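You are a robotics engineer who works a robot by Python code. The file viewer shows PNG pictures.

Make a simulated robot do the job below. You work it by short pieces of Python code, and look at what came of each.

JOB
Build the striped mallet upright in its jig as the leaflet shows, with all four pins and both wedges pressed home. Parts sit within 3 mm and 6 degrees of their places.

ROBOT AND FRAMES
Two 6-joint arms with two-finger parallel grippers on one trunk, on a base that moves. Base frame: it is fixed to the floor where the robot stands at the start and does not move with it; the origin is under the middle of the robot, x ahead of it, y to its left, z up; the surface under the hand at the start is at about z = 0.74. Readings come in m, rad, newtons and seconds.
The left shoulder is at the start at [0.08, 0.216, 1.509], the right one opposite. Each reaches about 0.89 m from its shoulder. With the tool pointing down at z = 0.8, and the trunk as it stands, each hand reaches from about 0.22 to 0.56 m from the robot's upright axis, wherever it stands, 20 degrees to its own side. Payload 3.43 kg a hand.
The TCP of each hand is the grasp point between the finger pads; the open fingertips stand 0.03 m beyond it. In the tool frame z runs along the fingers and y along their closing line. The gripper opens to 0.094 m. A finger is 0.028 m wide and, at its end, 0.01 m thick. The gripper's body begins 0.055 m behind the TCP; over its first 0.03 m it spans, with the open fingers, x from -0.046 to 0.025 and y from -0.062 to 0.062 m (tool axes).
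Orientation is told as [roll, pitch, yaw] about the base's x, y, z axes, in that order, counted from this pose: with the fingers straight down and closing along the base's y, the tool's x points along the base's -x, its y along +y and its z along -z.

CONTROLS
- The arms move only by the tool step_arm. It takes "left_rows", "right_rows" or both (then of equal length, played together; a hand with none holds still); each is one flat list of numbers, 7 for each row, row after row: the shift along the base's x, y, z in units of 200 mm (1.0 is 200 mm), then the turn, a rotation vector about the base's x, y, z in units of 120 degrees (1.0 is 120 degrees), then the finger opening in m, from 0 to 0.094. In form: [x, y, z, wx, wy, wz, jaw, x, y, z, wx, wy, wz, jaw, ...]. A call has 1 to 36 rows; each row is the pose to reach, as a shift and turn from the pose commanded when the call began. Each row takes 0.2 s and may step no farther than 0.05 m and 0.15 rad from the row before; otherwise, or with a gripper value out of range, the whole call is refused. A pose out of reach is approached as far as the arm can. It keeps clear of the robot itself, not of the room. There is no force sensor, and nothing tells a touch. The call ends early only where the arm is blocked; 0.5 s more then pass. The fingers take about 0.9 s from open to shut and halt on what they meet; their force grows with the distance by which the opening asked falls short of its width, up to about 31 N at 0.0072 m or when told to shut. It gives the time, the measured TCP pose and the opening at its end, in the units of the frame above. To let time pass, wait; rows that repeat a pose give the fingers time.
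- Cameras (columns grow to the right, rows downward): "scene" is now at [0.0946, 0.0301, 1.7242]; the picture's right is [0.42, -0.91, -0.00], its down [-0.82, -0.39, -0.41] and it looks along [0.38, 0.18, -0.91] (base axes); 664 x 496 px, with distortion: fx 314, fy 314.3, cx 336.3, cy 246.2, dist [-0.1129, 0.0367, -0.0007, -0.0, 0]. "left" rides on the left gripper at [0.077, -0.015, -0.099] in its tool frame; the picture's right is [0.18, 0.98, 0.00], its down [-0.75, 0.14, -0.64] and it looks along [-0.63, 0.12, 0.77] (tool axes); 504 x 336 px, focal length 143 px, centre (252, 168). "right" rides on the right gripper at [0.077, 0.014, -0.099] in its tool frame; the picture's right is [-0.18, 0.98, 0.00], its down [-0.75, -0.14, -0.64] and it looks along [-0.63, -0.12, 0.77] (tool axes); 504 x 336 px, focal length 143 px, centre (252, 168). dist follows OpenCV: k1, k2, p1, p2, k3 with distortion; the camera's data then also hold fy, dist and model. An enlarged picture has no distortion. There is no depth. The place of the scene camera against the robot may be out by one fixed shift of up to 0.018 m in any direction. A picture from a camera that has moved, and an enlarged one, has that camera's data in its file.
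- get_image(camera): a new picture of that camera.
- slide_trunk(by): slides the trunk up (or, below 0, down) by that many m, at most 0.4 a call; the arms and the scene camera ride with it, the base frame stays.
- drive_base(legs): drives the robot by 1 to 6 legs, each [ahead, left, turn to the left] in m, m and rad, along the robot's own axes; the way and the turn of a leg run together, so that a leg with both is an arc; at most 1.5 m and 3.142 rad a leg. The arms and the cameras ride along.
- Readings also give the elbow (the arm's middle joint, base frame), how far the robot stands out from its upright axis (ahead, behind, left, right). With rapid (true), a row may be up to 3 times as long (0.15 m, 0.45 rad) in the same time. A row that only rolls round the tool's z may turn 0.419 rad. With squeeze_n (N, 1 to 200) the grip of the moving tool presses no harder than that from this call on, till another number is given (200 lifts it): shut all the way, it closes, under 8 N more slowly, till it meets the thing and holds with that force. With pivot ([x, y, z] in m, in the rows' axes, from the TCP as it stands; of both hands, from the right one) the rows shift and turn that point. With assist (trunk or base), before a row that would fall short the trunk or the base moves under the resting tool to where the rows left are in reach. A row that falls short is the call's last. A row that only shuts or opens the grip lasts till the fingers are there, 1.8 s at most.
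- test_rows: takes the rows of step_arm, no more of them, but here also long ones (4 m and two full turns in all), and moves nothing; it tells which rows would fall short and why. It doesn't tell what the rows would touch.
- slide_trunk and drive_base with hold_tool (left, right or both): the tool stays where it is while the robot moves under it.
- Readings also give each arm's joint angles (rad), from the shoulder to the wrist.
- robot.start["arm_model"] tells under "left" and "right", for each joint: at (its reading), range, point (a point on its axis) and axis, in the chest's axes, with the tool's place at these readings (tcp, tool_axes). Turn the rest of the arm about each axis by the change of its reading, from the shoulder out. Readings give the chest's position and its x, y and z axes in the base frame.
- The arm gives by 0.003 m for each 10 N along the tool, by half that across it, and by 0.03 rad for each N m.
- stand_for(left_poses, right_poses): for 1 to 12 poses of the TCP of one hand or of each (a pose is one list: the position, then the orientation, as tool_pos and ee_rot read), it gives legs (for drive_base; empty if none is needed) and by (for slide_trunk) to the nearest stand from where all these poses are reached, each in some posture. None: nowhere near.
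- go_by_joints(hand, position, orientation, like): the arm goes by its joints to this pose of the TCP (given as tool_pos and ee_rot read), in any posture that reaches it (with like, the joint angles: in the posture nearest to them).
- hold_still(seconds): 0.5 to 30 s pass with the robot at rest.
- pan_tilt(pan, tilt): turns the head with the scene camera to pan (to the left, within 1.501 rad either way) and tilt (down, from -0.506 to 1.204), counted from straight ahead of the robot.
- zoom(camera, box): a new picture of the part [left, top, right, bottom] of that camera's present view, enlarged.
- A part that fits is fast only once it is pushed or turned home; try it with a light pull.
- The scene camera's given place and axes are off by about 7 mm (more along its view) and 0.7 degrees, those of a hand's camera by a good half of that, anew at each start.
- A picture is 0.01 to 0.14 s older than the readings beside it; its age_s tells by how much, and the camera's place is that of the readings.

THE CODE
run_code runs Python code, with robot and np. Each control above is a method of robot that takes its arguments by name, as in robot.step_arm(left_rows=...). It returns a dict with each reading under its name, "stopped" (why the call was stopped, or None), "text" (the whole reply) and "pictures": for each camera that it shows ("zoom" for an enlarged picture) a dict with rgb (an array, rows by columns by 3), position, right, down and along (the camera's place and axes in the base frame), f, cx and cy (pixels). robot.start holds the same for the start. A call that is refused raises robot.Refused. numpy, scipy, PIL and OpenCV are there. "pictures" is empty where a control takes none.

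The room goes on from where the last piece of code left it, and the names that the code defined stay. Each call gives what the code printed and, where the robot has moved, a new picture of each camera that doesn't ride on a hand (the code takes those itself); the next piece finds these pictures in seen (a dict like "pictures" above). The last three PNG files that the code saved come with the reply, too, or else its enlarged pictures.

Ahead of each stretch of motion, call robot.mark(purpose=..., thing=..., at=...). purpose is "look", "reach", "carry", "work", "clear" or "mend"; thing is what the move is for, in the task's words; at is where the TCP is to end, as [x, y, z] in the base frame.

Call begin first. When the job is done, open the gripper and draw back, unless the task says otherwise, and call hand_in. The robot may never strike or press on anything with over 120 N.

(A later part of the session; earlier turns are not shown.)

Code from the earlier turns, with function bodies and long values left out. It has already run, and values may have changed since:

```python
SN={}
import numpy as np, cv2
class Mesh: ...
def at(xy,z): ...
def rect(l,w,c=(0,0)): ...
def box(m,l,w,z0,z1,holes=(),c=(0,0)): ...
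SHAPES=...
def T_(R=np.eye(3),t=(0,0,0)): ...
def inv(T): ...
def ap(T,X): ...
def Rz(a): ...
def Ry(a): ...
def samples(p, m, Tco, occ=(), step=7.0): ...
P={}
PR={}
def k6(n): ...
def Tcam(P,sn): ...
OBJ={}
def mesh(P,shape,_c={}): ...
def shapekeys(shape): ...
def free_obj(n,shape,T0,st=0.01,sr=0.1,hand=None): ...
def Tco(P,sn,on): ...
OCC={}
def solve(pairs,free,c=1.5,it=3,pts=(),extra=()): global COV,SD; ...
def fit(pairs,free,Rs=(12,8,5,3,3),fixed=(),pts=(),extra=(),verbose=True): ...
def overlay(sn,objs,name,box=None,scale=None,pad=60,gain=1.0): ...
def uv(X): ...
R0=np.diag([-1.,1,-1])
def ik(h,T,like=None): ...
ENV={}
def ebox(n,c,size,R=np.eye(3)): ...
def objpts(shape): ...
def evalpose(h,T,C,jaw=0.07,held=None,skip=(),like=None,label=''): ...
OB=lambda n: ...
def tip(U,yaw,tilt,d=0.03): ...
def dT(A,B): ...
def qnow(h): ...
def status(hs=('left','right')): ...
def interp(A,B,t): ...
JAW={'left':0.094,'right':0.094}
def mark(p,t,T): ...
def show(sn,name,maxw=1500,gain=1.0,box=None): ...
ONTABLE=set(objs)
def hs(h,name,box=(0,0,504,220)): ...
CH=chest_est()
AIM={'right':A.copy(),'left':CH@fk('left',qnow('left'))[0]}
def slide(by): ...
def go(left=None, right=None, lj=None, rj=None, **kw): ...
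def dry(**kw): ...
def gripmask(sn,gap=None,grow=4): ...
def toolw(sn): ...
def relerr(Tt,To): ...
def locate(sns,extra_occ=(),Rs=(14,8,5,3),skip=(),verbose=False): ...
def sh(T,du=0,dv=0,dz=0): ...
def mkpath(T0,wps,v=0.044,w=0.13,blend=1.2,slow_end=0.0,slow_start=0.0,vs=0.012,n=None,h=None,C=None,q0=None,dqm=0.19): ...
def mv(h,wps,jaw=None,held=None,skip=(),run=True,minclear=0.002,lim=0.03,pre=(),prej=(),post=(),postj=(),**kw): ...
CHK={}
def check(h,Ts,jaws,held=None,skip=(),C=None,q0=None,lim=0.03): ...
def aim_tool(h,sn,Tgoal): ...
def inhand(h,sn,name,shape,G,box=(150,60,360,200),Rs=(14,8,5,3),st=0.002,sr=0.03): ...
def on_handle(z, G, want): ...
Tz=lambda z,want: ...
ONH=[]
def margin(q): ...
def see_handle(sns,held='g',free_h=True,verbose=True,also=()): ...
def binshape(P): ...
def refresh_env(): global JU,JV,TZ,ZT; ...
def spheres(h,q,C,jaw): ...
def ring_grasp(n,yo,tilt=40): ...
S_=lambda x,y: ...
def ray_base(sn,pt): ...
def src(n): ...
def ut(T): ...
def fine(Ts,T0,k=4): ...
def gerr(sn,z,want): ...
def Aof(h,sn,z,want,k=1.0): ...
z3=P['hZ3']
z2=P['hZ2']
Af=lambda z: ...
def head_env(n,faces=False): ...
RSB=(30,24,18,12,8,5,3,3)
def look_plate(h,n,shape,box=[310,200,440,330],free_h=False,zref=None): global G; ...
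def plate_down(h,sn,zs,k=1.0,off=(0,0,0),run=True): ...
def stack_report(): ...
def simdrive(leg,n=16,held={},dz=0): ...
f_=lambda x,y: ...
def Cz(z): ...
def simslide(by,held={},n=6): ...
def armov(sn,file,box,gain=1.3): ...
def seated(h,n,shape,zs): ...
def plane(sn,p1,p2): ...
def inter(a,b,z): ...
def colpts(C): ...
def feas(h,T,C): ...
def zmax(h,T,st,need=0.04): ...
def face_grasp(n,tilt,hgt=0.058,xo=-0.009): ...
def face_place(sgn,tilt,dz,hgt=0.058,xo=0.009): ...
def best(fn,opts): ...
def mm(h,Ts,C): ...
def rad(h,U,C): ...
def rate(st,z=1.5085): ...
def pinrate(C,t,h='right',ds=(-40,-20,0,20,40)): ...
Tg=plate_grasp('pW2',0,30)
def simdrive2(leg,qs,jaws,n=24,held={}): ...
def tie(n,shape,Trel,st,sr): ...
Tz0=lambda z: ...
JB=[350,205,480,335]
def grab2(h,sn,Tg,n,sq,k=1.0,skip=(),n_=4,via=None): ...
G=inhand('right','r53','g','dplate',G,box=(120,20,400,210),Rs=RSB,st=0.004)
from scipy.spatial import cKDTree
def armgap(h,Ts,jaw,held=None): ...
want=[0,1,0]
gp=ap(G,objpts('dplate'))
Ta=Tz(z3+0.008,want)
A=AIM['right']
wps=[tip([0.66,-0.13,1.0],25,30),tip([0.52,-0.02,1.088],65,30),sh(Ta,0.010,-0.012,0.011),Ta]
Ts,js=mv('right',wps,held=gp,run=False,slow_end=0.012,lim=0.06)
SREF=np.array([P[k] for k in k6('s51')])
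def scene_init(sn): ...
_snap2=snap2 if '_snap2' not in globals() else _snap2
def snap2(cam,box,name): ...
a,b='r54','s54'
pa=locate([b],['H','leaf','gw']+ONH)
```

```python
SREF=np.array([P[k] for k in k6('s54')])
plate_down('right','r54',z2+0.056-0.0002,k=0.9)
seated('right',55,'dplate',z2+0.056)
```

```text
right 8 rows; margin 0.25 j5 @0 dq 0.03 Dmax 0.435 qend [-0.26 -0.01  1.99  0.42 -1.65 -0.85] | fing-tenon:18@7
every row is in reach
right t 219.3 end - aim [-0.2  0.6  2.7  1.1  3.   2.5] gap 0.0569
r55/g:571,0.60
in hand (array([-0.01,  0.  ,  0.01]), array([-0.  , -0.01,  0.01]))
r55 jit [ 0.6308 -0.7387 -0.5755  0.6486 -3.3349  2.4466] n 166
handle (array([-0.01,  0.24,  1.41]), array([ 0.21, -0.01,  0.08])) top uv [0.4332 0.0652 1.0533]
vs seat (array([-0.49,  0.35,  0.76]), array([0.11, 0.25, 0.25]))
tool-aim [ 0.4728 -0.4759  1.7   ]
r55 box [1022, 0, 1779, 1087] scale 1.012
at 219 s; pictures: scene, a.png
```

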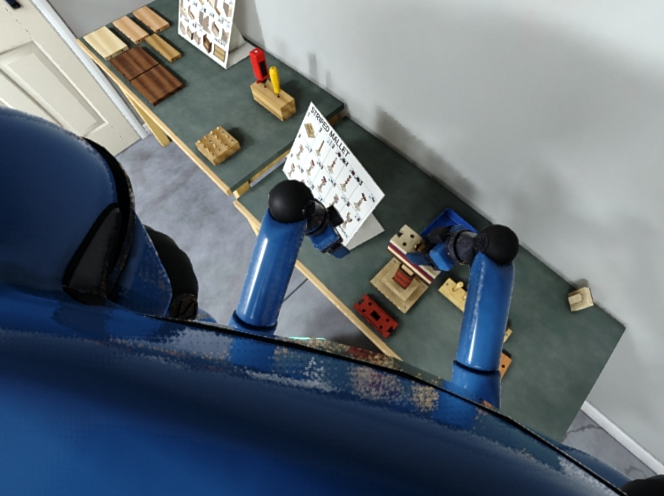

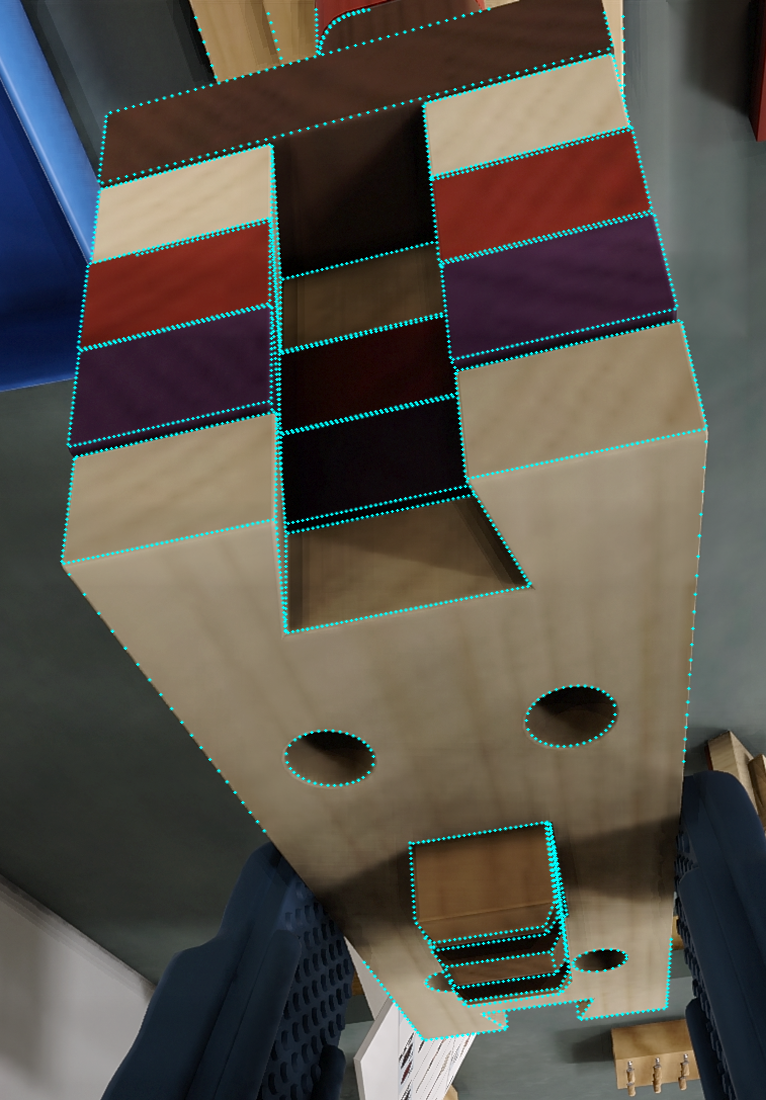

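```python
tie('pl5','dplate',Tz0(z2+0.0002+0.056),[0.0003,0.0003,0.0002],[0.002,0.002,0.008]); head_env(5)
def face_G(t,xc=-0.011,zc=0.058):
    # tool pose in the face's frame; fingers point away from the dovetail
    a=np.radians(t); R=Rz(np.pi)@Ry(-a)@R0; tp=np.array([xc-0.014*np.cos(a),0,zc+0.014*np.sin(a)]); return inv(T_(R,tp-R[:,2]*0.03))
sx=np.sign(uv(OBJ['H']['T'](P)[:3,0])[1]); print('handle x along v:',sx)
def face_rel(sgn,dz=0,dx=0.0003): return T_(Rz(np.pi if sgn*sx>0 else 0),[sgn*sx*(0.07+dx),0,z2+0.0002+dz])
def face_at(sgn,dz=0,dx=0.0003): return OBJ['H']['T'](P)@face_rel(sgn,dz,dx)
def face_env(n,sgn): T=face_at(sgn); ebox(n,ap(T,[-0.0095,0,0.042]),[0.019,0.058,0.084],T[:3,:3])
for t,zc in((30,0.055),(35,0.058),(40,0.060)):
    Gf=face_G(t,zc=zc); print('tilt',t)
    evalpose('left',OBJ['F2']['T'](P)@inv(Gf),CH,0.072,skip=['F2'],label=' F2 pick')
    for d in(0.062,0): evalpose('left',face_at(-1,d)@inv(Gf),CH,0.058,label=' F2 place %.3f'%d)
    face_env('fR',-1)
    for z in(1.40,1.39,1.38,1.37): evalpose('right',OBJ['F1']['T'](P)@inv(Gf),Cz(z),0.072,skip=['F1'],label=' F1 pick %.2f'%z)
    for d in(0.062,0): evalpose('right',face_at(1,d)@inv(Gf),CH,0.058,label=' F1 place %.3f'%d)
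    ENV.pop('fR')
```

```text
handle x along v: 1.0
tilt 30
 F2 pick q [ 0.55  0.01  1.22  0.28 -0.76 -0.56] D 0.601 margin 0.27(j2) 
 F2 place 0.062 q [-0.52  0.29  1.79  0.56 -1.93 -1.16] D 0.483 margin 0.07(j5) 
 F2 place 0.000 q [-0.52  0.24  1.66  0.53 -1.78 -1.26] D 0.513 margin 0.23(j5) fing-head:3 body-tenon:40
 F1 pick 1.40 OUT OF REACH D=0.698
 F1 pick 1.39 OUT OF REACH D=0.692
 F1 pick 1.38 OUT OF REACH D=0.687
 F1 pick 1.37 q [ 0.5   0.83  0.39 -0.44 -0.84  0.92] D 0.681 margin 0.35(j3) fing-wall:14 body-wall:35
 F1 place 0.062 q [-0.44  0.2   1.93  0.37 -1.72 -0.65] D 0.450 margin 0.28(j5) 
 F1 place 0.000 q [-0.44  0.14  1.8   0.36 -1.55 -0.71] D 0.483 margin 0.46(j5) fing-head:3 cam-fR:39 body-tenon:40
tilt 35
 F2 pick q [ 0.57 -0.02  1.23  0.38 -0.68 -0.65] D 0.598 margin 0.22(j2) 
 F2 place 0.062 q [-0.48  0.28  1.79  0.65 -1.9  -1.17] D 0.484 margin 0.10(j5) 
 F2 place 0.000 q [-0.48  0.23  1.66  0.62 -1.76 -1.28] D 0.515 margin 0.25(j5) fing-head:3 body-tenon:37
 F1 pick 1.40 OUT OF REACH D=0.691
 F1 pick 1.39 OUT OF REACH D=0.685
 F1 pick 1.38 q [ 0.48  0.76  0.45 -0.54 -0.8   1.  ] D 0.679 margin 0.42(j3) fing-wall:14
 F1 pick 1.37 q [ 0.48  0.72  0.56 -0.51 -0.86  0.96] D 0.674 margin 0.53(j3) fing-wall:14
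 F1 place 0.062 q [-0.41  0.16  1.96  0.43 -1.66 -0.67] D 0.443 margin 0.35(j5) 
 F1 place 0.000 q [-0.41  0.1   1.82  0.43 -1.48 -0.75] D 0.476 margin 0.52(j5) fing-head:3 cam-fR:28 body-tenon:37
tilt 40
 F2 pick q [ 0.59 -0.05  1.23  0.52 -0.59 -0.79] D 0.598 margin 0.19(j2) 
 F2 place 0.062 q [-0.44  0.26  1.78  0.74 -1.87 -1.19] D 0.487 margin 0.13(j5) 
 F2 place 0.000 q [-0.44  0.22  1.64  0.71 -1.74 -1.31] D 0.519 margin 0.27(j5) fing-head:3 cam-head:30 body-tenon:32 fing-tenon:37
 F1 pick 1.40 OUT OF REACH D=0.686
 F1 pick 1.39 q [ 0.46  0.74  0.43 -0.69 -0.73  1.14] D 0.680 margin 0.40(j3) fing-wall:15
 F1 pick 1.38 q [ 0.46  0.69  0.56 -0.64 -0.8   1.07] D 0.674 margin 0.52(j3) fing-wall:15
 F1 pick 1.37 q [ 0.46  0.66  0.65 -0.61 -0.84  1.03] D 0.668 margin 0.61(j3) fing-wall:15
 F1 place 0.062 q [-0.37  0.12  1.98  0.5  -1.58 -0.7 ] D 0.438 margin 0.42(j5) 
 F1 place 0.000 q [-0.37  0.06  1.84  0.51 -1.41 -0.79] D 0.473 margin 0.59(j5) fing-head:3 cam-fR:17 cam-head:30 body-tenon:32
at 219 s; pictures: none, as the robot has not moved
```

```python
Gf=face_G(35)
TF2=OBJ['F2']['T'](P)@inv(Gf); TF1=OBJ['F1']['T'](P)@inv(Gf)
A=sh(AIM['right'],0,0,-0.0004); b1=sh(A,0,-0.03,0.04)
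dz1=1.5085-1.365
WR=sh(TF1,-0.012,0,0.04+dz1)
R1=mkpath(b1,[sh(A,0.04,-0.10,0.055),tip([0.66,-0.23,1.05],10,35),WR],h='right',q0=ik('right',inv(CH)@b1,qnow('right'))[0])
L1_=mkpath(AIM['left'],[tip([0.30,0.42,0.97],15,30),sh(TF2,0,0,0.04)],h='left',n=len(R1))
ok=check('right',fine([A,b1]+R1,A,2),[0.074]*200,lim=0.06) and CHK['min']>0.004
ok=check('left',fine(L1_,AIM['left'],2),[0.072]*200,lim=0.06) and CHK['min']>0.004 and ok
assert ok
mark('clear','second white plate',b1); mv('right',[b1],pre=[A],prej=[0.074])
assert dry(left=L1_,right=R1)
mark('reach','first face',TF2); go(left=L1_,right=R1)
hs('left','l56'); locate(['l56'],['leaf']); print('tool',uv(dT(toolw('l56'),TF2)[:3]),dT(toolw('l56'),TF2)[3:])
overlay('l56',['F2'],'a.png',gain=1.3,pad=250)
snap2('scene',JB,'s56'); see_handle(['s56'],held=None); stack_report(); overlay('s56',['H','jig']+ONH,'b.png',gain=1.3)
```

```text
right 50 rows; margin 0.10 j5 @9 dq 0.09 Dmax 0.639 qend [ 0.48  0.6   0.94 -0.43 -1.09  0.81] | fing-head:7@0 fing-wall:26@49 fing-tenon:26@2 body-wall:53@49 body-head:56@0 body-tenon:56@0
left 46 rows; margin 0.08 j2 @28 dq 0.04 Dmax 0.564 qend [ 0.57 -0.07  1.42  0.33 -0.81 -0.58] | fing-F2:15@45
right 4 rows; margin 0.21 j5 @3 dq 0.07 Dmax 0.435 qend [-0.18 -0.01  2.12  0.46 -1.8  -0.86] | fing-head:7@1 fing-tenon:26@1
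every row is in reach
right t 221.0 end - aim [-0.7 -1.4  0.8 -3.3 -3.6  1.5] gap 0.074
every row is in reach
left t 226.1 end - aim [-0.8  0.  -0.8 -3.  -2.3  1.4] gap 0.0723
right t 226.1 end - aim [-1.7 -0.6  0.6 -1.2  2.3  2.6] gap 0.074
l56 jit [ 0.2694 -0.2581  1.1847 -0.5606 -0.0383  0.0369] n 549
tool [-0.5654  1.1403 39.2   ] [-2.6 -2.9  1.4]
l56 box [1081, 0, 1973, 1016] scale 1.083
s56 jit [ 4.4983 -5.5326  2.4131 -0.2602 -0.8689  0.4263] n 867
s56/H:101,0.39 s56/ring1:46,0.13 s56/ring2:45,0.18 s56/ring3:25,0.19 s56/ring4:44,0.08 s56/ring5:78,0.61 s56/pl1:95,0.10 s56/pl2:101,0.29 s56/pl3:112,0.09 s56/pl4:159,0.35 s56/pl5:325,0.21
handle (array([-0.22,  0.11,  0.77]), array([0.18, 0.07, 0.15])) top uv [0.4332 0.0654 1.0527]
pl1 (array([ -0.08,  -0.11, 215.27]), array([0.01, 0.  , 0.13]))
pl2 (array([  0.02,  -0.13, 229.28]), array([0.04, 0.  , 0.18]))
pl3 (array([ -0.11,  -0.14, 243.28]), array([0.  , 0.  , 0.14]))
pl4 (array([ -0.15,   0.09, 257.23]), array([-0.04, -0.  ,  0.15]))
pl5 (array([  0.03,   0.32, 271.2 ]), array([-0.  , -0.  ,  0.22]))
s56 box [57, 63, 654, 706] scale 1.711
at 226 s; pictures: scene, a.png, b.png
```

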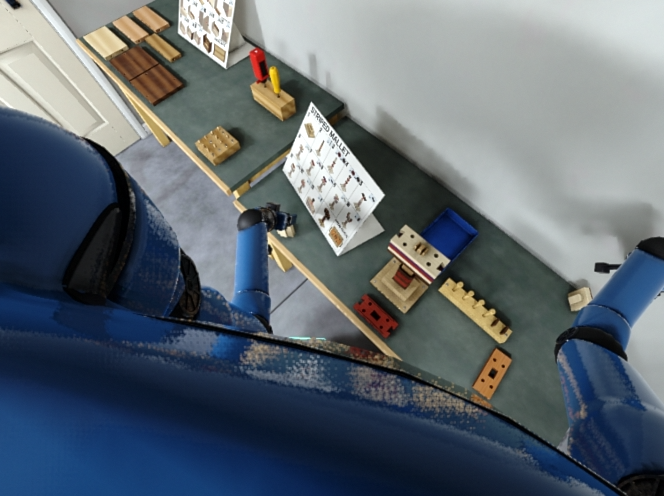

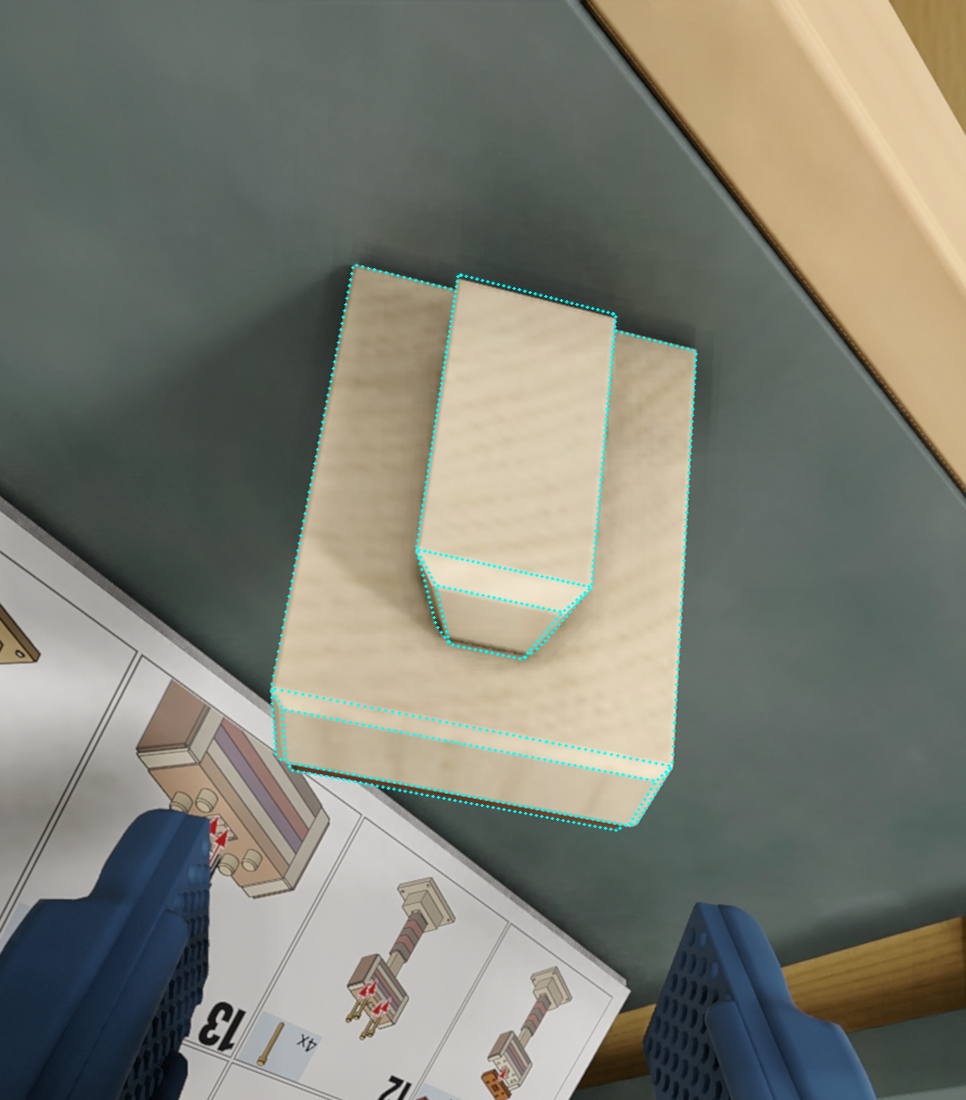

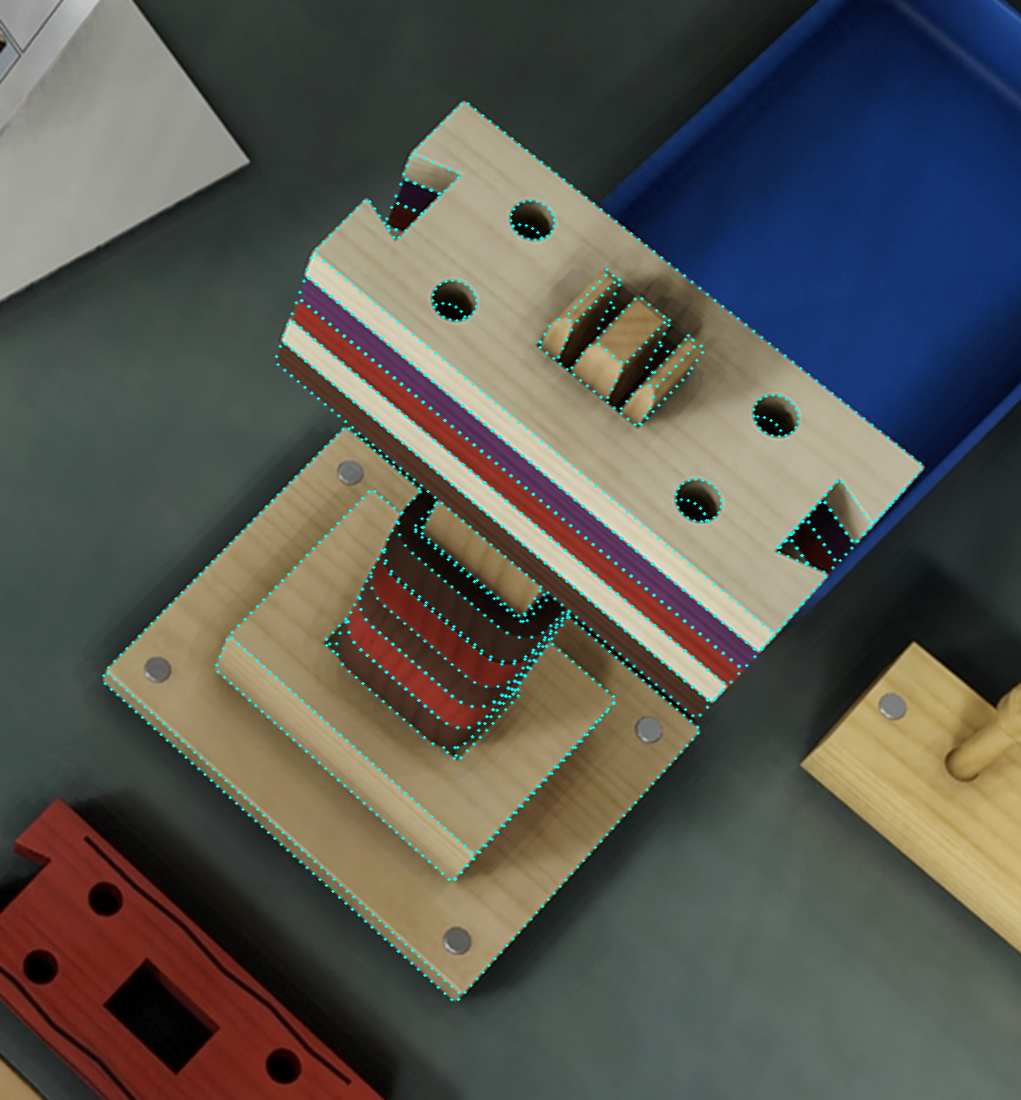

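```python
show('r52','a.png',box=[330,820,900,1300],gain=1.2,maxw=1300)
show('l56','b.png',box=[500,300,1900,1300],gain=1.1)
hs('right','r56',box=(100,0,400,220)); show('r56','c.png',gain=1.3,maxw=1000)
```

```text
r52 scale 2.2807 (480, 570, 3)
l56 scale 1.0714 (1000, 1400, 3)
r56 scale 0.5556 (1320, 1800, 3)
at 226 s; pictures: a.png, b.png, c.png
```

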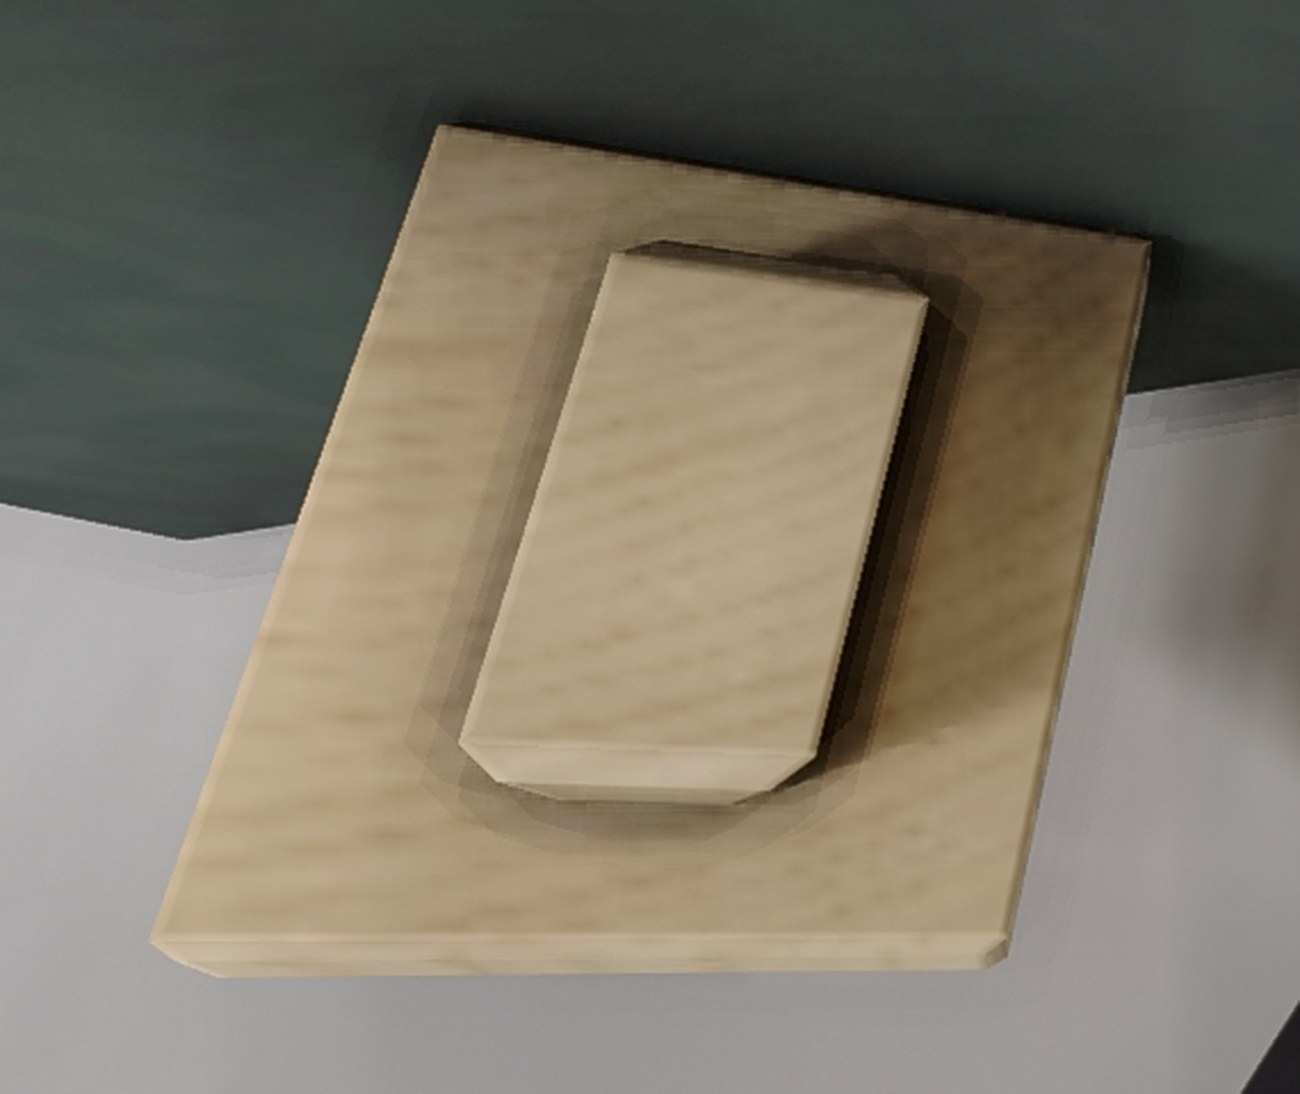

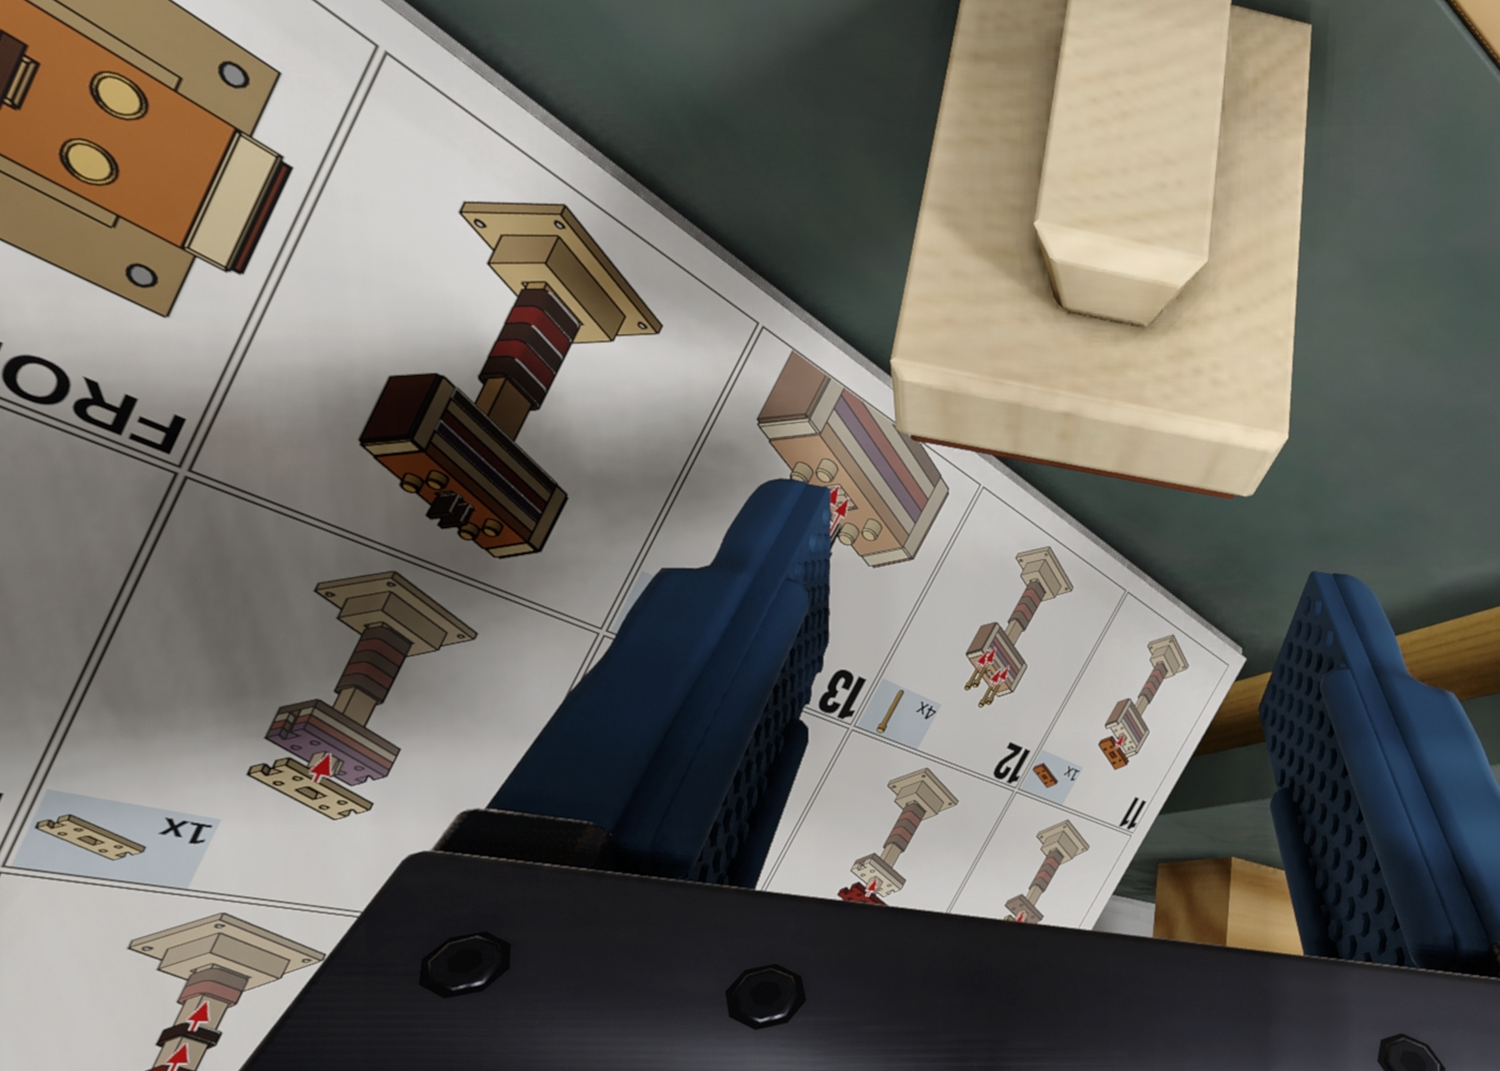

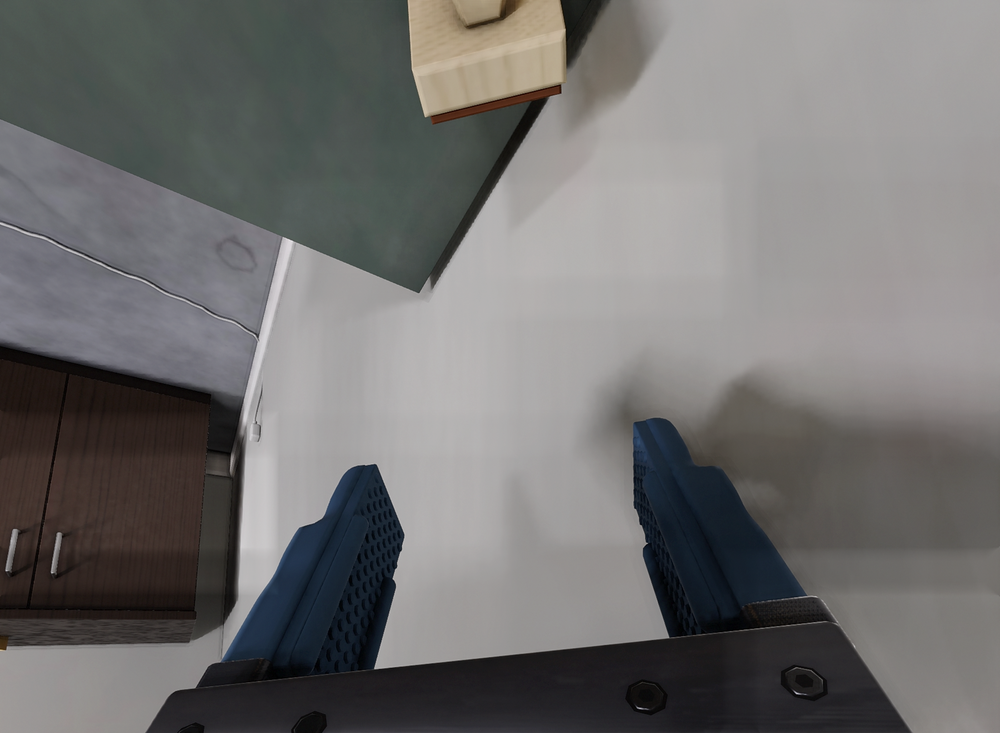

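```python
G=grab2('left','l56',TF2,'F2',25)
G=inhand('left','l57','g','face',G,box=(150,0,380,210),Rs=RSB,st=0.004)
overlay('l57',['g'],'a.png',gain=1.1,pad=120)
print('finger low corner in the face frame',ap(inv(G),[0.014,0,0.03])*1000)
```

```text
left 4 rows; margin 0.18 j2 @0 dq 0.08 Dmax 0.597 qend [ 0.57 -0.03  1.24  0.37 -0.68 -0.65] | 
every row is in reach
left t 228.8 end - aim [-0.1 -0.2  1.  -0.2  1.9  3.5] gap 0.0573
l57/g:483,0.23
in hand (array([ 0.58,  0.69, -1.32]), array([ 0.36, -1.08,  0.68]))
l57 box [296, 293, 936, 1084] scale 1.391
finger low corner in the face frame [-10.4702  -0.1918  59.5291]
at 229 s; pictures: scene, a.png
```

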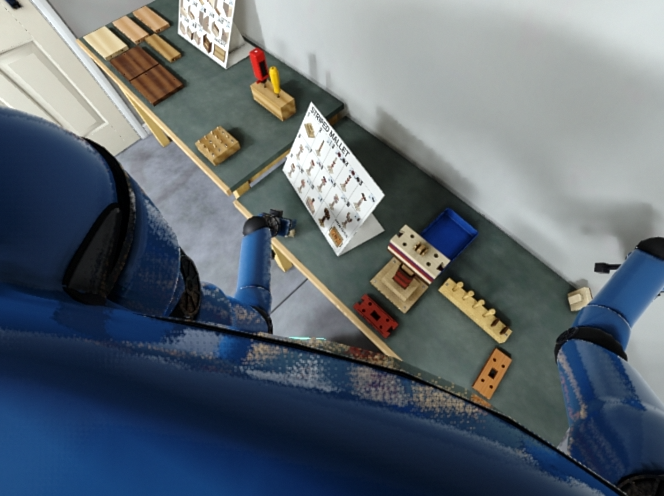

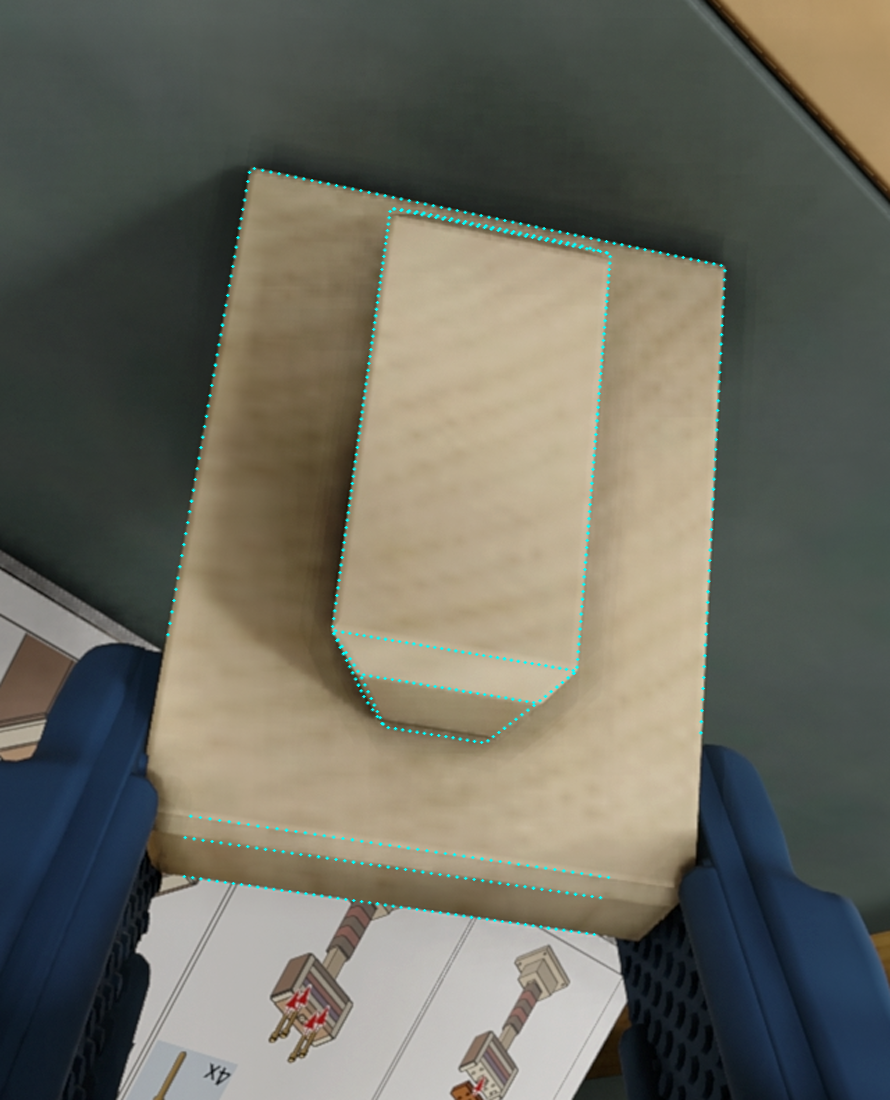

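```python
fk_=shapekeys('face'); print({k:(round(P[k]*1000,2),np.round(np.array(PR[k])*1000,2).tolist()) for k in fk_})
for k in fk_: PR[k]=(P[k],0.001)
ONTABLE.add('F2'); OCC['r41']=['leaf']; OCC['r40']=['leaf']; gripmask('r41'); gripmask('r40')
prs=[('l56','F2'),('r52','F1'),('l57','g'),('r56','F1')]
for sn in['l21','l22','l29','l1','l2','r0','r1','l0']:
    if sn in SN: print(sn,len(samples(SN[sn],mesh(P,'face'),Tco(P,sn,'F2'))[0]),len(samples(SN[sn],mesh(P,'face'),Tco(P,sn,'F1'))[0]),end='; ')
ONTABLE.discard('F2')
fit(prs,lambda k:k in fk_ or k.split('.')[0] in('g','l56','F1','r56'),Rs=(8,6,5,4,3,3))
print({k:(round(P[k]*1000,2),round(SD[k]*1000,2)) for k in fk_})
print(relerr(Gf,OBJ['g']['T'](P)))
overlay('l57',['g'],'a.png',gain=1.1,pad=60); overlay('r52',['F1'],'b.png',gain=1.1,pad=30); overlay('l56',['F2'],'c.png',gain=1.1,pad=30)
```

```text
{'fT': (np.float64(16.03), [16.0, 1.0]), 'fW': (np.float64(57.99), [58.0, 1.0]), 'fH': (np.float64(84.48), [84.0, 1.0]), 'fLt': (np.float64(3.15), [3.0, 1.0]), 'fLi': (np.float64(1.94), [2.0, 1.0]), 'fDm': (np.float64(15.52), [16.0, 1.0]), 'fDi': (np.float64(23.92), [24.0, 1.0]), 'fDd': (np.float64(12.59), [12.0, 1.0]), 'fZ0': (np.float64(14.08), [14.5, 1.0]), 'fZ1': (np.float64(69.72), [69.5, 1.0]), 'fC': (np.float64(1.73), [1.5, 1.0]), 'fDc': (np.float64(2.36), [1.5, 1.0]), 'fDz': (np.float64(2.8), [2.0, 1.0])}
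l21 326 0; l22 228 0; l29 0 0; l1 326 0; l2 379 0; r0 0 0; r1 0 191; l0 0 209; l56/F2:568,0.25 r52/F1:548,0.44 l57/g:488,0.16 r56/F1:289,0.61
{'fT': (np.float64(16.85), np.float64(0.1)), 'fW': (np.float64(57.98), np.float64(0.09)), 'fH': (np.float64(84.6), np.float64(0.07)), 'fLt': (np.float64(3.33), np.float64(0.21)), 'fLi': (np.float64(3.42), np.float64(0.23)), 'fDm': (np.float64(15.6), np.float64(0.31)), 'fDi': (np.float64(23.97), np.float64(0.08)), 'fDd': (np.float64(12.46), np.float64(0.17)), 'fZ0': (np.float64(14.58), np.float64(0.21)), 'fZ1': (np.float64(70.17), np.float64(0.12)), 'fC': (np.float64(2.01), np.float64(0.04)), 'fDc': (np.float64(2.2), np.float64(0.09)), 'fDz': (np.float64(3.29), np.float64(0.12))}
(array([ 0.56,  0.68, -1.62]), array([ 0.34, -0.94,  0.67]))
l57 box [356, 353, 876, 1024] scale 1.639
r52 box [366, 843, 865, 1278] scale 2.529
l56 box [1301, 214, 1753, 792] scale 1.903
at 229 s; pictures: a.png, b.png, c.png
```

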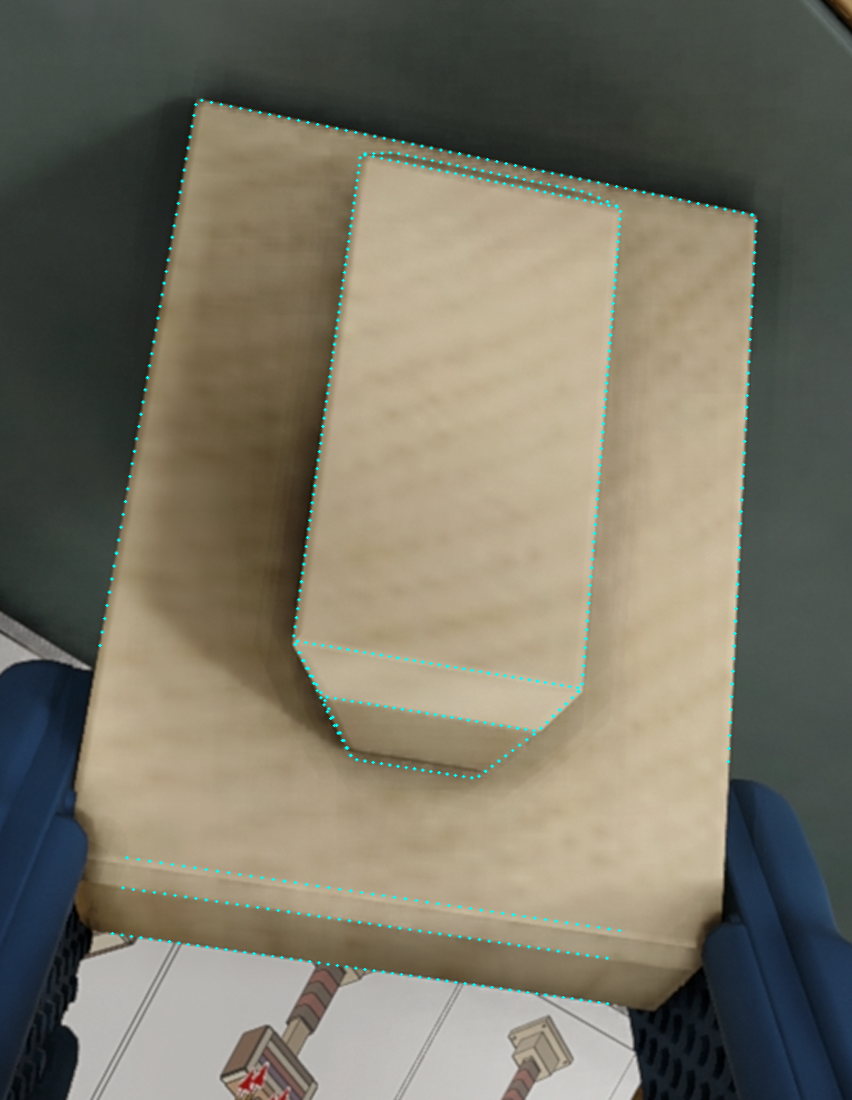

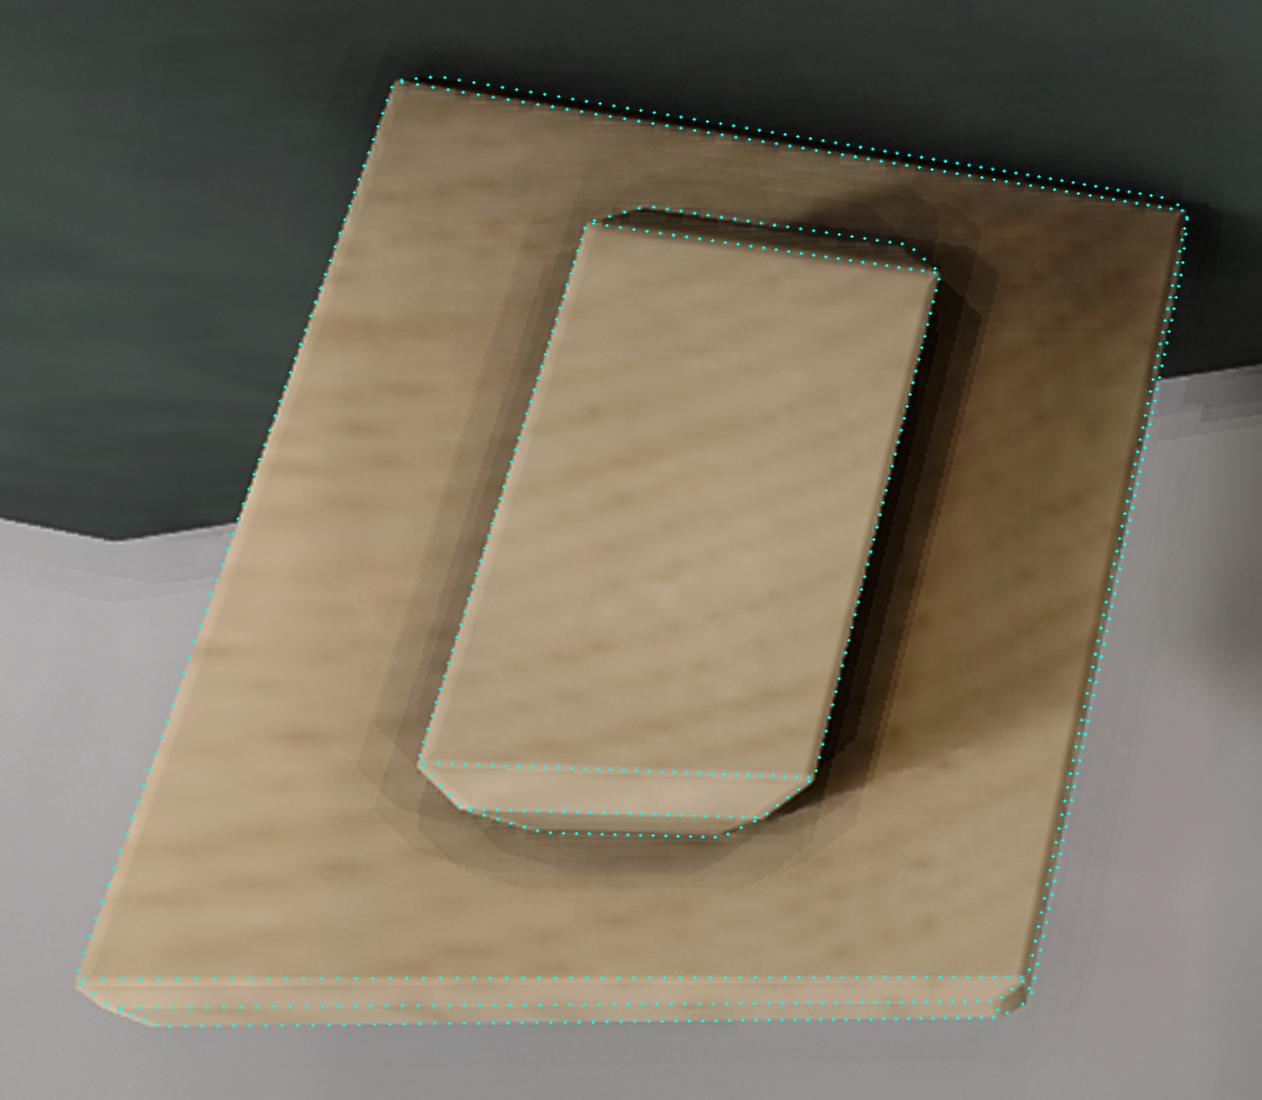

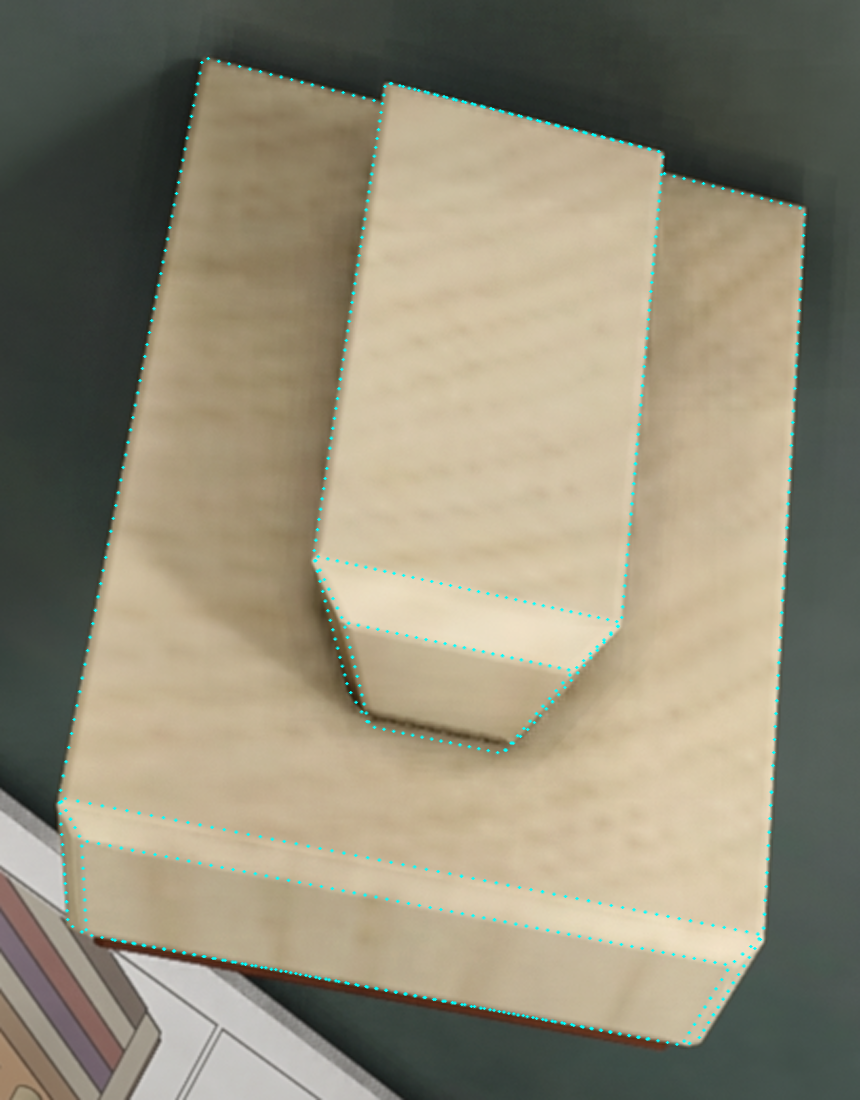

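```python
def face(P):
    m=Mesh(); H,c=P['fH'],P['fC']; T=P['fT']; W=P['fW']; co=P['fCo']; cs=P['fCs']
    R=rect(T,W,(-T/2,0)); R2=rect(T-c-co,W-2*cs,(-c-(T-c-co)/2,0)); cz=P['fCz']; rs=[at(R2,0),at(R,cz),at(R,H-cz),at(R2,H)]
    m.loft(rs); m.cap(rs[0]); m.cap(rs[-1])
    box(m,P['fLt'],W-2*P['fLi'],P['fLi'],H-P['fLi'],c=(-T-P['fLt']/2,0))
    a,b,d=P['fDm']/2,P['fDi']/2,P['fDd']; R=np.array([[0,-a],[d,-b],[d,b],[0,a]]); t=P['fDc']; r0=P['fDr']; R2=np.array([[r0,-a+t-r0/3],[d-t,-b+1.35*t],[d-t,b-1.35*t],[r0,a-t+r0/3]])
    rs=[at(R2,P['fZ0']),at(R,P['fZ0']+P['fDz']),at(R,P['fZ1']-P['fDz']),at(R2,P['fZ1'])]
    m.loft(rs); m.cap(rs[0]); m.cap(rs[-1]); return m.done()
print(SHAPES['face'])
SHAPES['face']=(face,)+tuple(SHAPES['face'][1:])
for k,v,sg in[('fCo',0.0005,0.001),('fCs',0.002,0.001),('fCz',0.002,0.001),('fDr',0.0005,0.0007),('fT',0.016,0.0003),('fLi',0.002,0.0005),('fLt',0.003,0.0005),('fH',0.084,0.0003)]: P[k]=v; PR[k]=(v,sg)
fk_=shapekeys('face'); print(fk_)
fit(prs,lambda k:k in fk_ or k.split('.')[0] in('g','l56','F1','r56','r52'),Rs=(8,6,5,4,3,3),fixed=[])
print({k:(round(float(P[k])*1000,2),round(float(SD[k])*1000,2)) for k in fk_})
print(relerr(Gf,OBJ['g']['T'](P)),OB('F1'))
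overlay('l57',['g'],'a.png',gain=1.1,pad=60); overlay('l56',['F2'],'c.png',gain=1.1,pad=30)
```

```text
(<function face at 0x7fad43c96980>, 'f')
['fT', 'fW', 'fH', 'fLt', 'fLi', 'fDm', 'fDi', 'fDd', 'fZ0', 'fZ1', 'fC', 'fDc', 'fDz', 'fCo', 'fCs', 'fCz', 'fDr']
l56/F2:573,0.30 r52/F1:550,0.54 l57/g:484,0.17 r56/F1:252,0.17
{'fT': (16.08, 0.24), 'fW': (58.03, 0.1), 'fH': (84.4, 0.16), 'fLt': (3.27, 0.28), 'fLi': (2.58, 0.2), 'fDm': (15.97, 0.32), 'fDi': (24.02, 0.09), 'fDd': (12.31, 0.17), 'fZ0': (14.16, 0.24), 'fZ1': (69.98, 0.18), 'fC': (2.31, 0.11), 'fDc': (2.27, 0.09), 'fDz': (3.41, 0.1), 'fCo': (0.84, 0.26), 'fCs': (1.55, 0.15), 'fCz': (1.79, 0.1), 'fDr': (0.36, 0.18)}
(array([ 0.41,  0.67, -1.56]), array([ 0.33, -0.78,  0.64])) [  0.79    -0.3931 132.656 ]
l57 box [356, 353, 876, 1024] scale 1.639
l56 box [1301, 213, 1753, 792] scale 1.900
at 229 s; pictures: a.png, c.png
```

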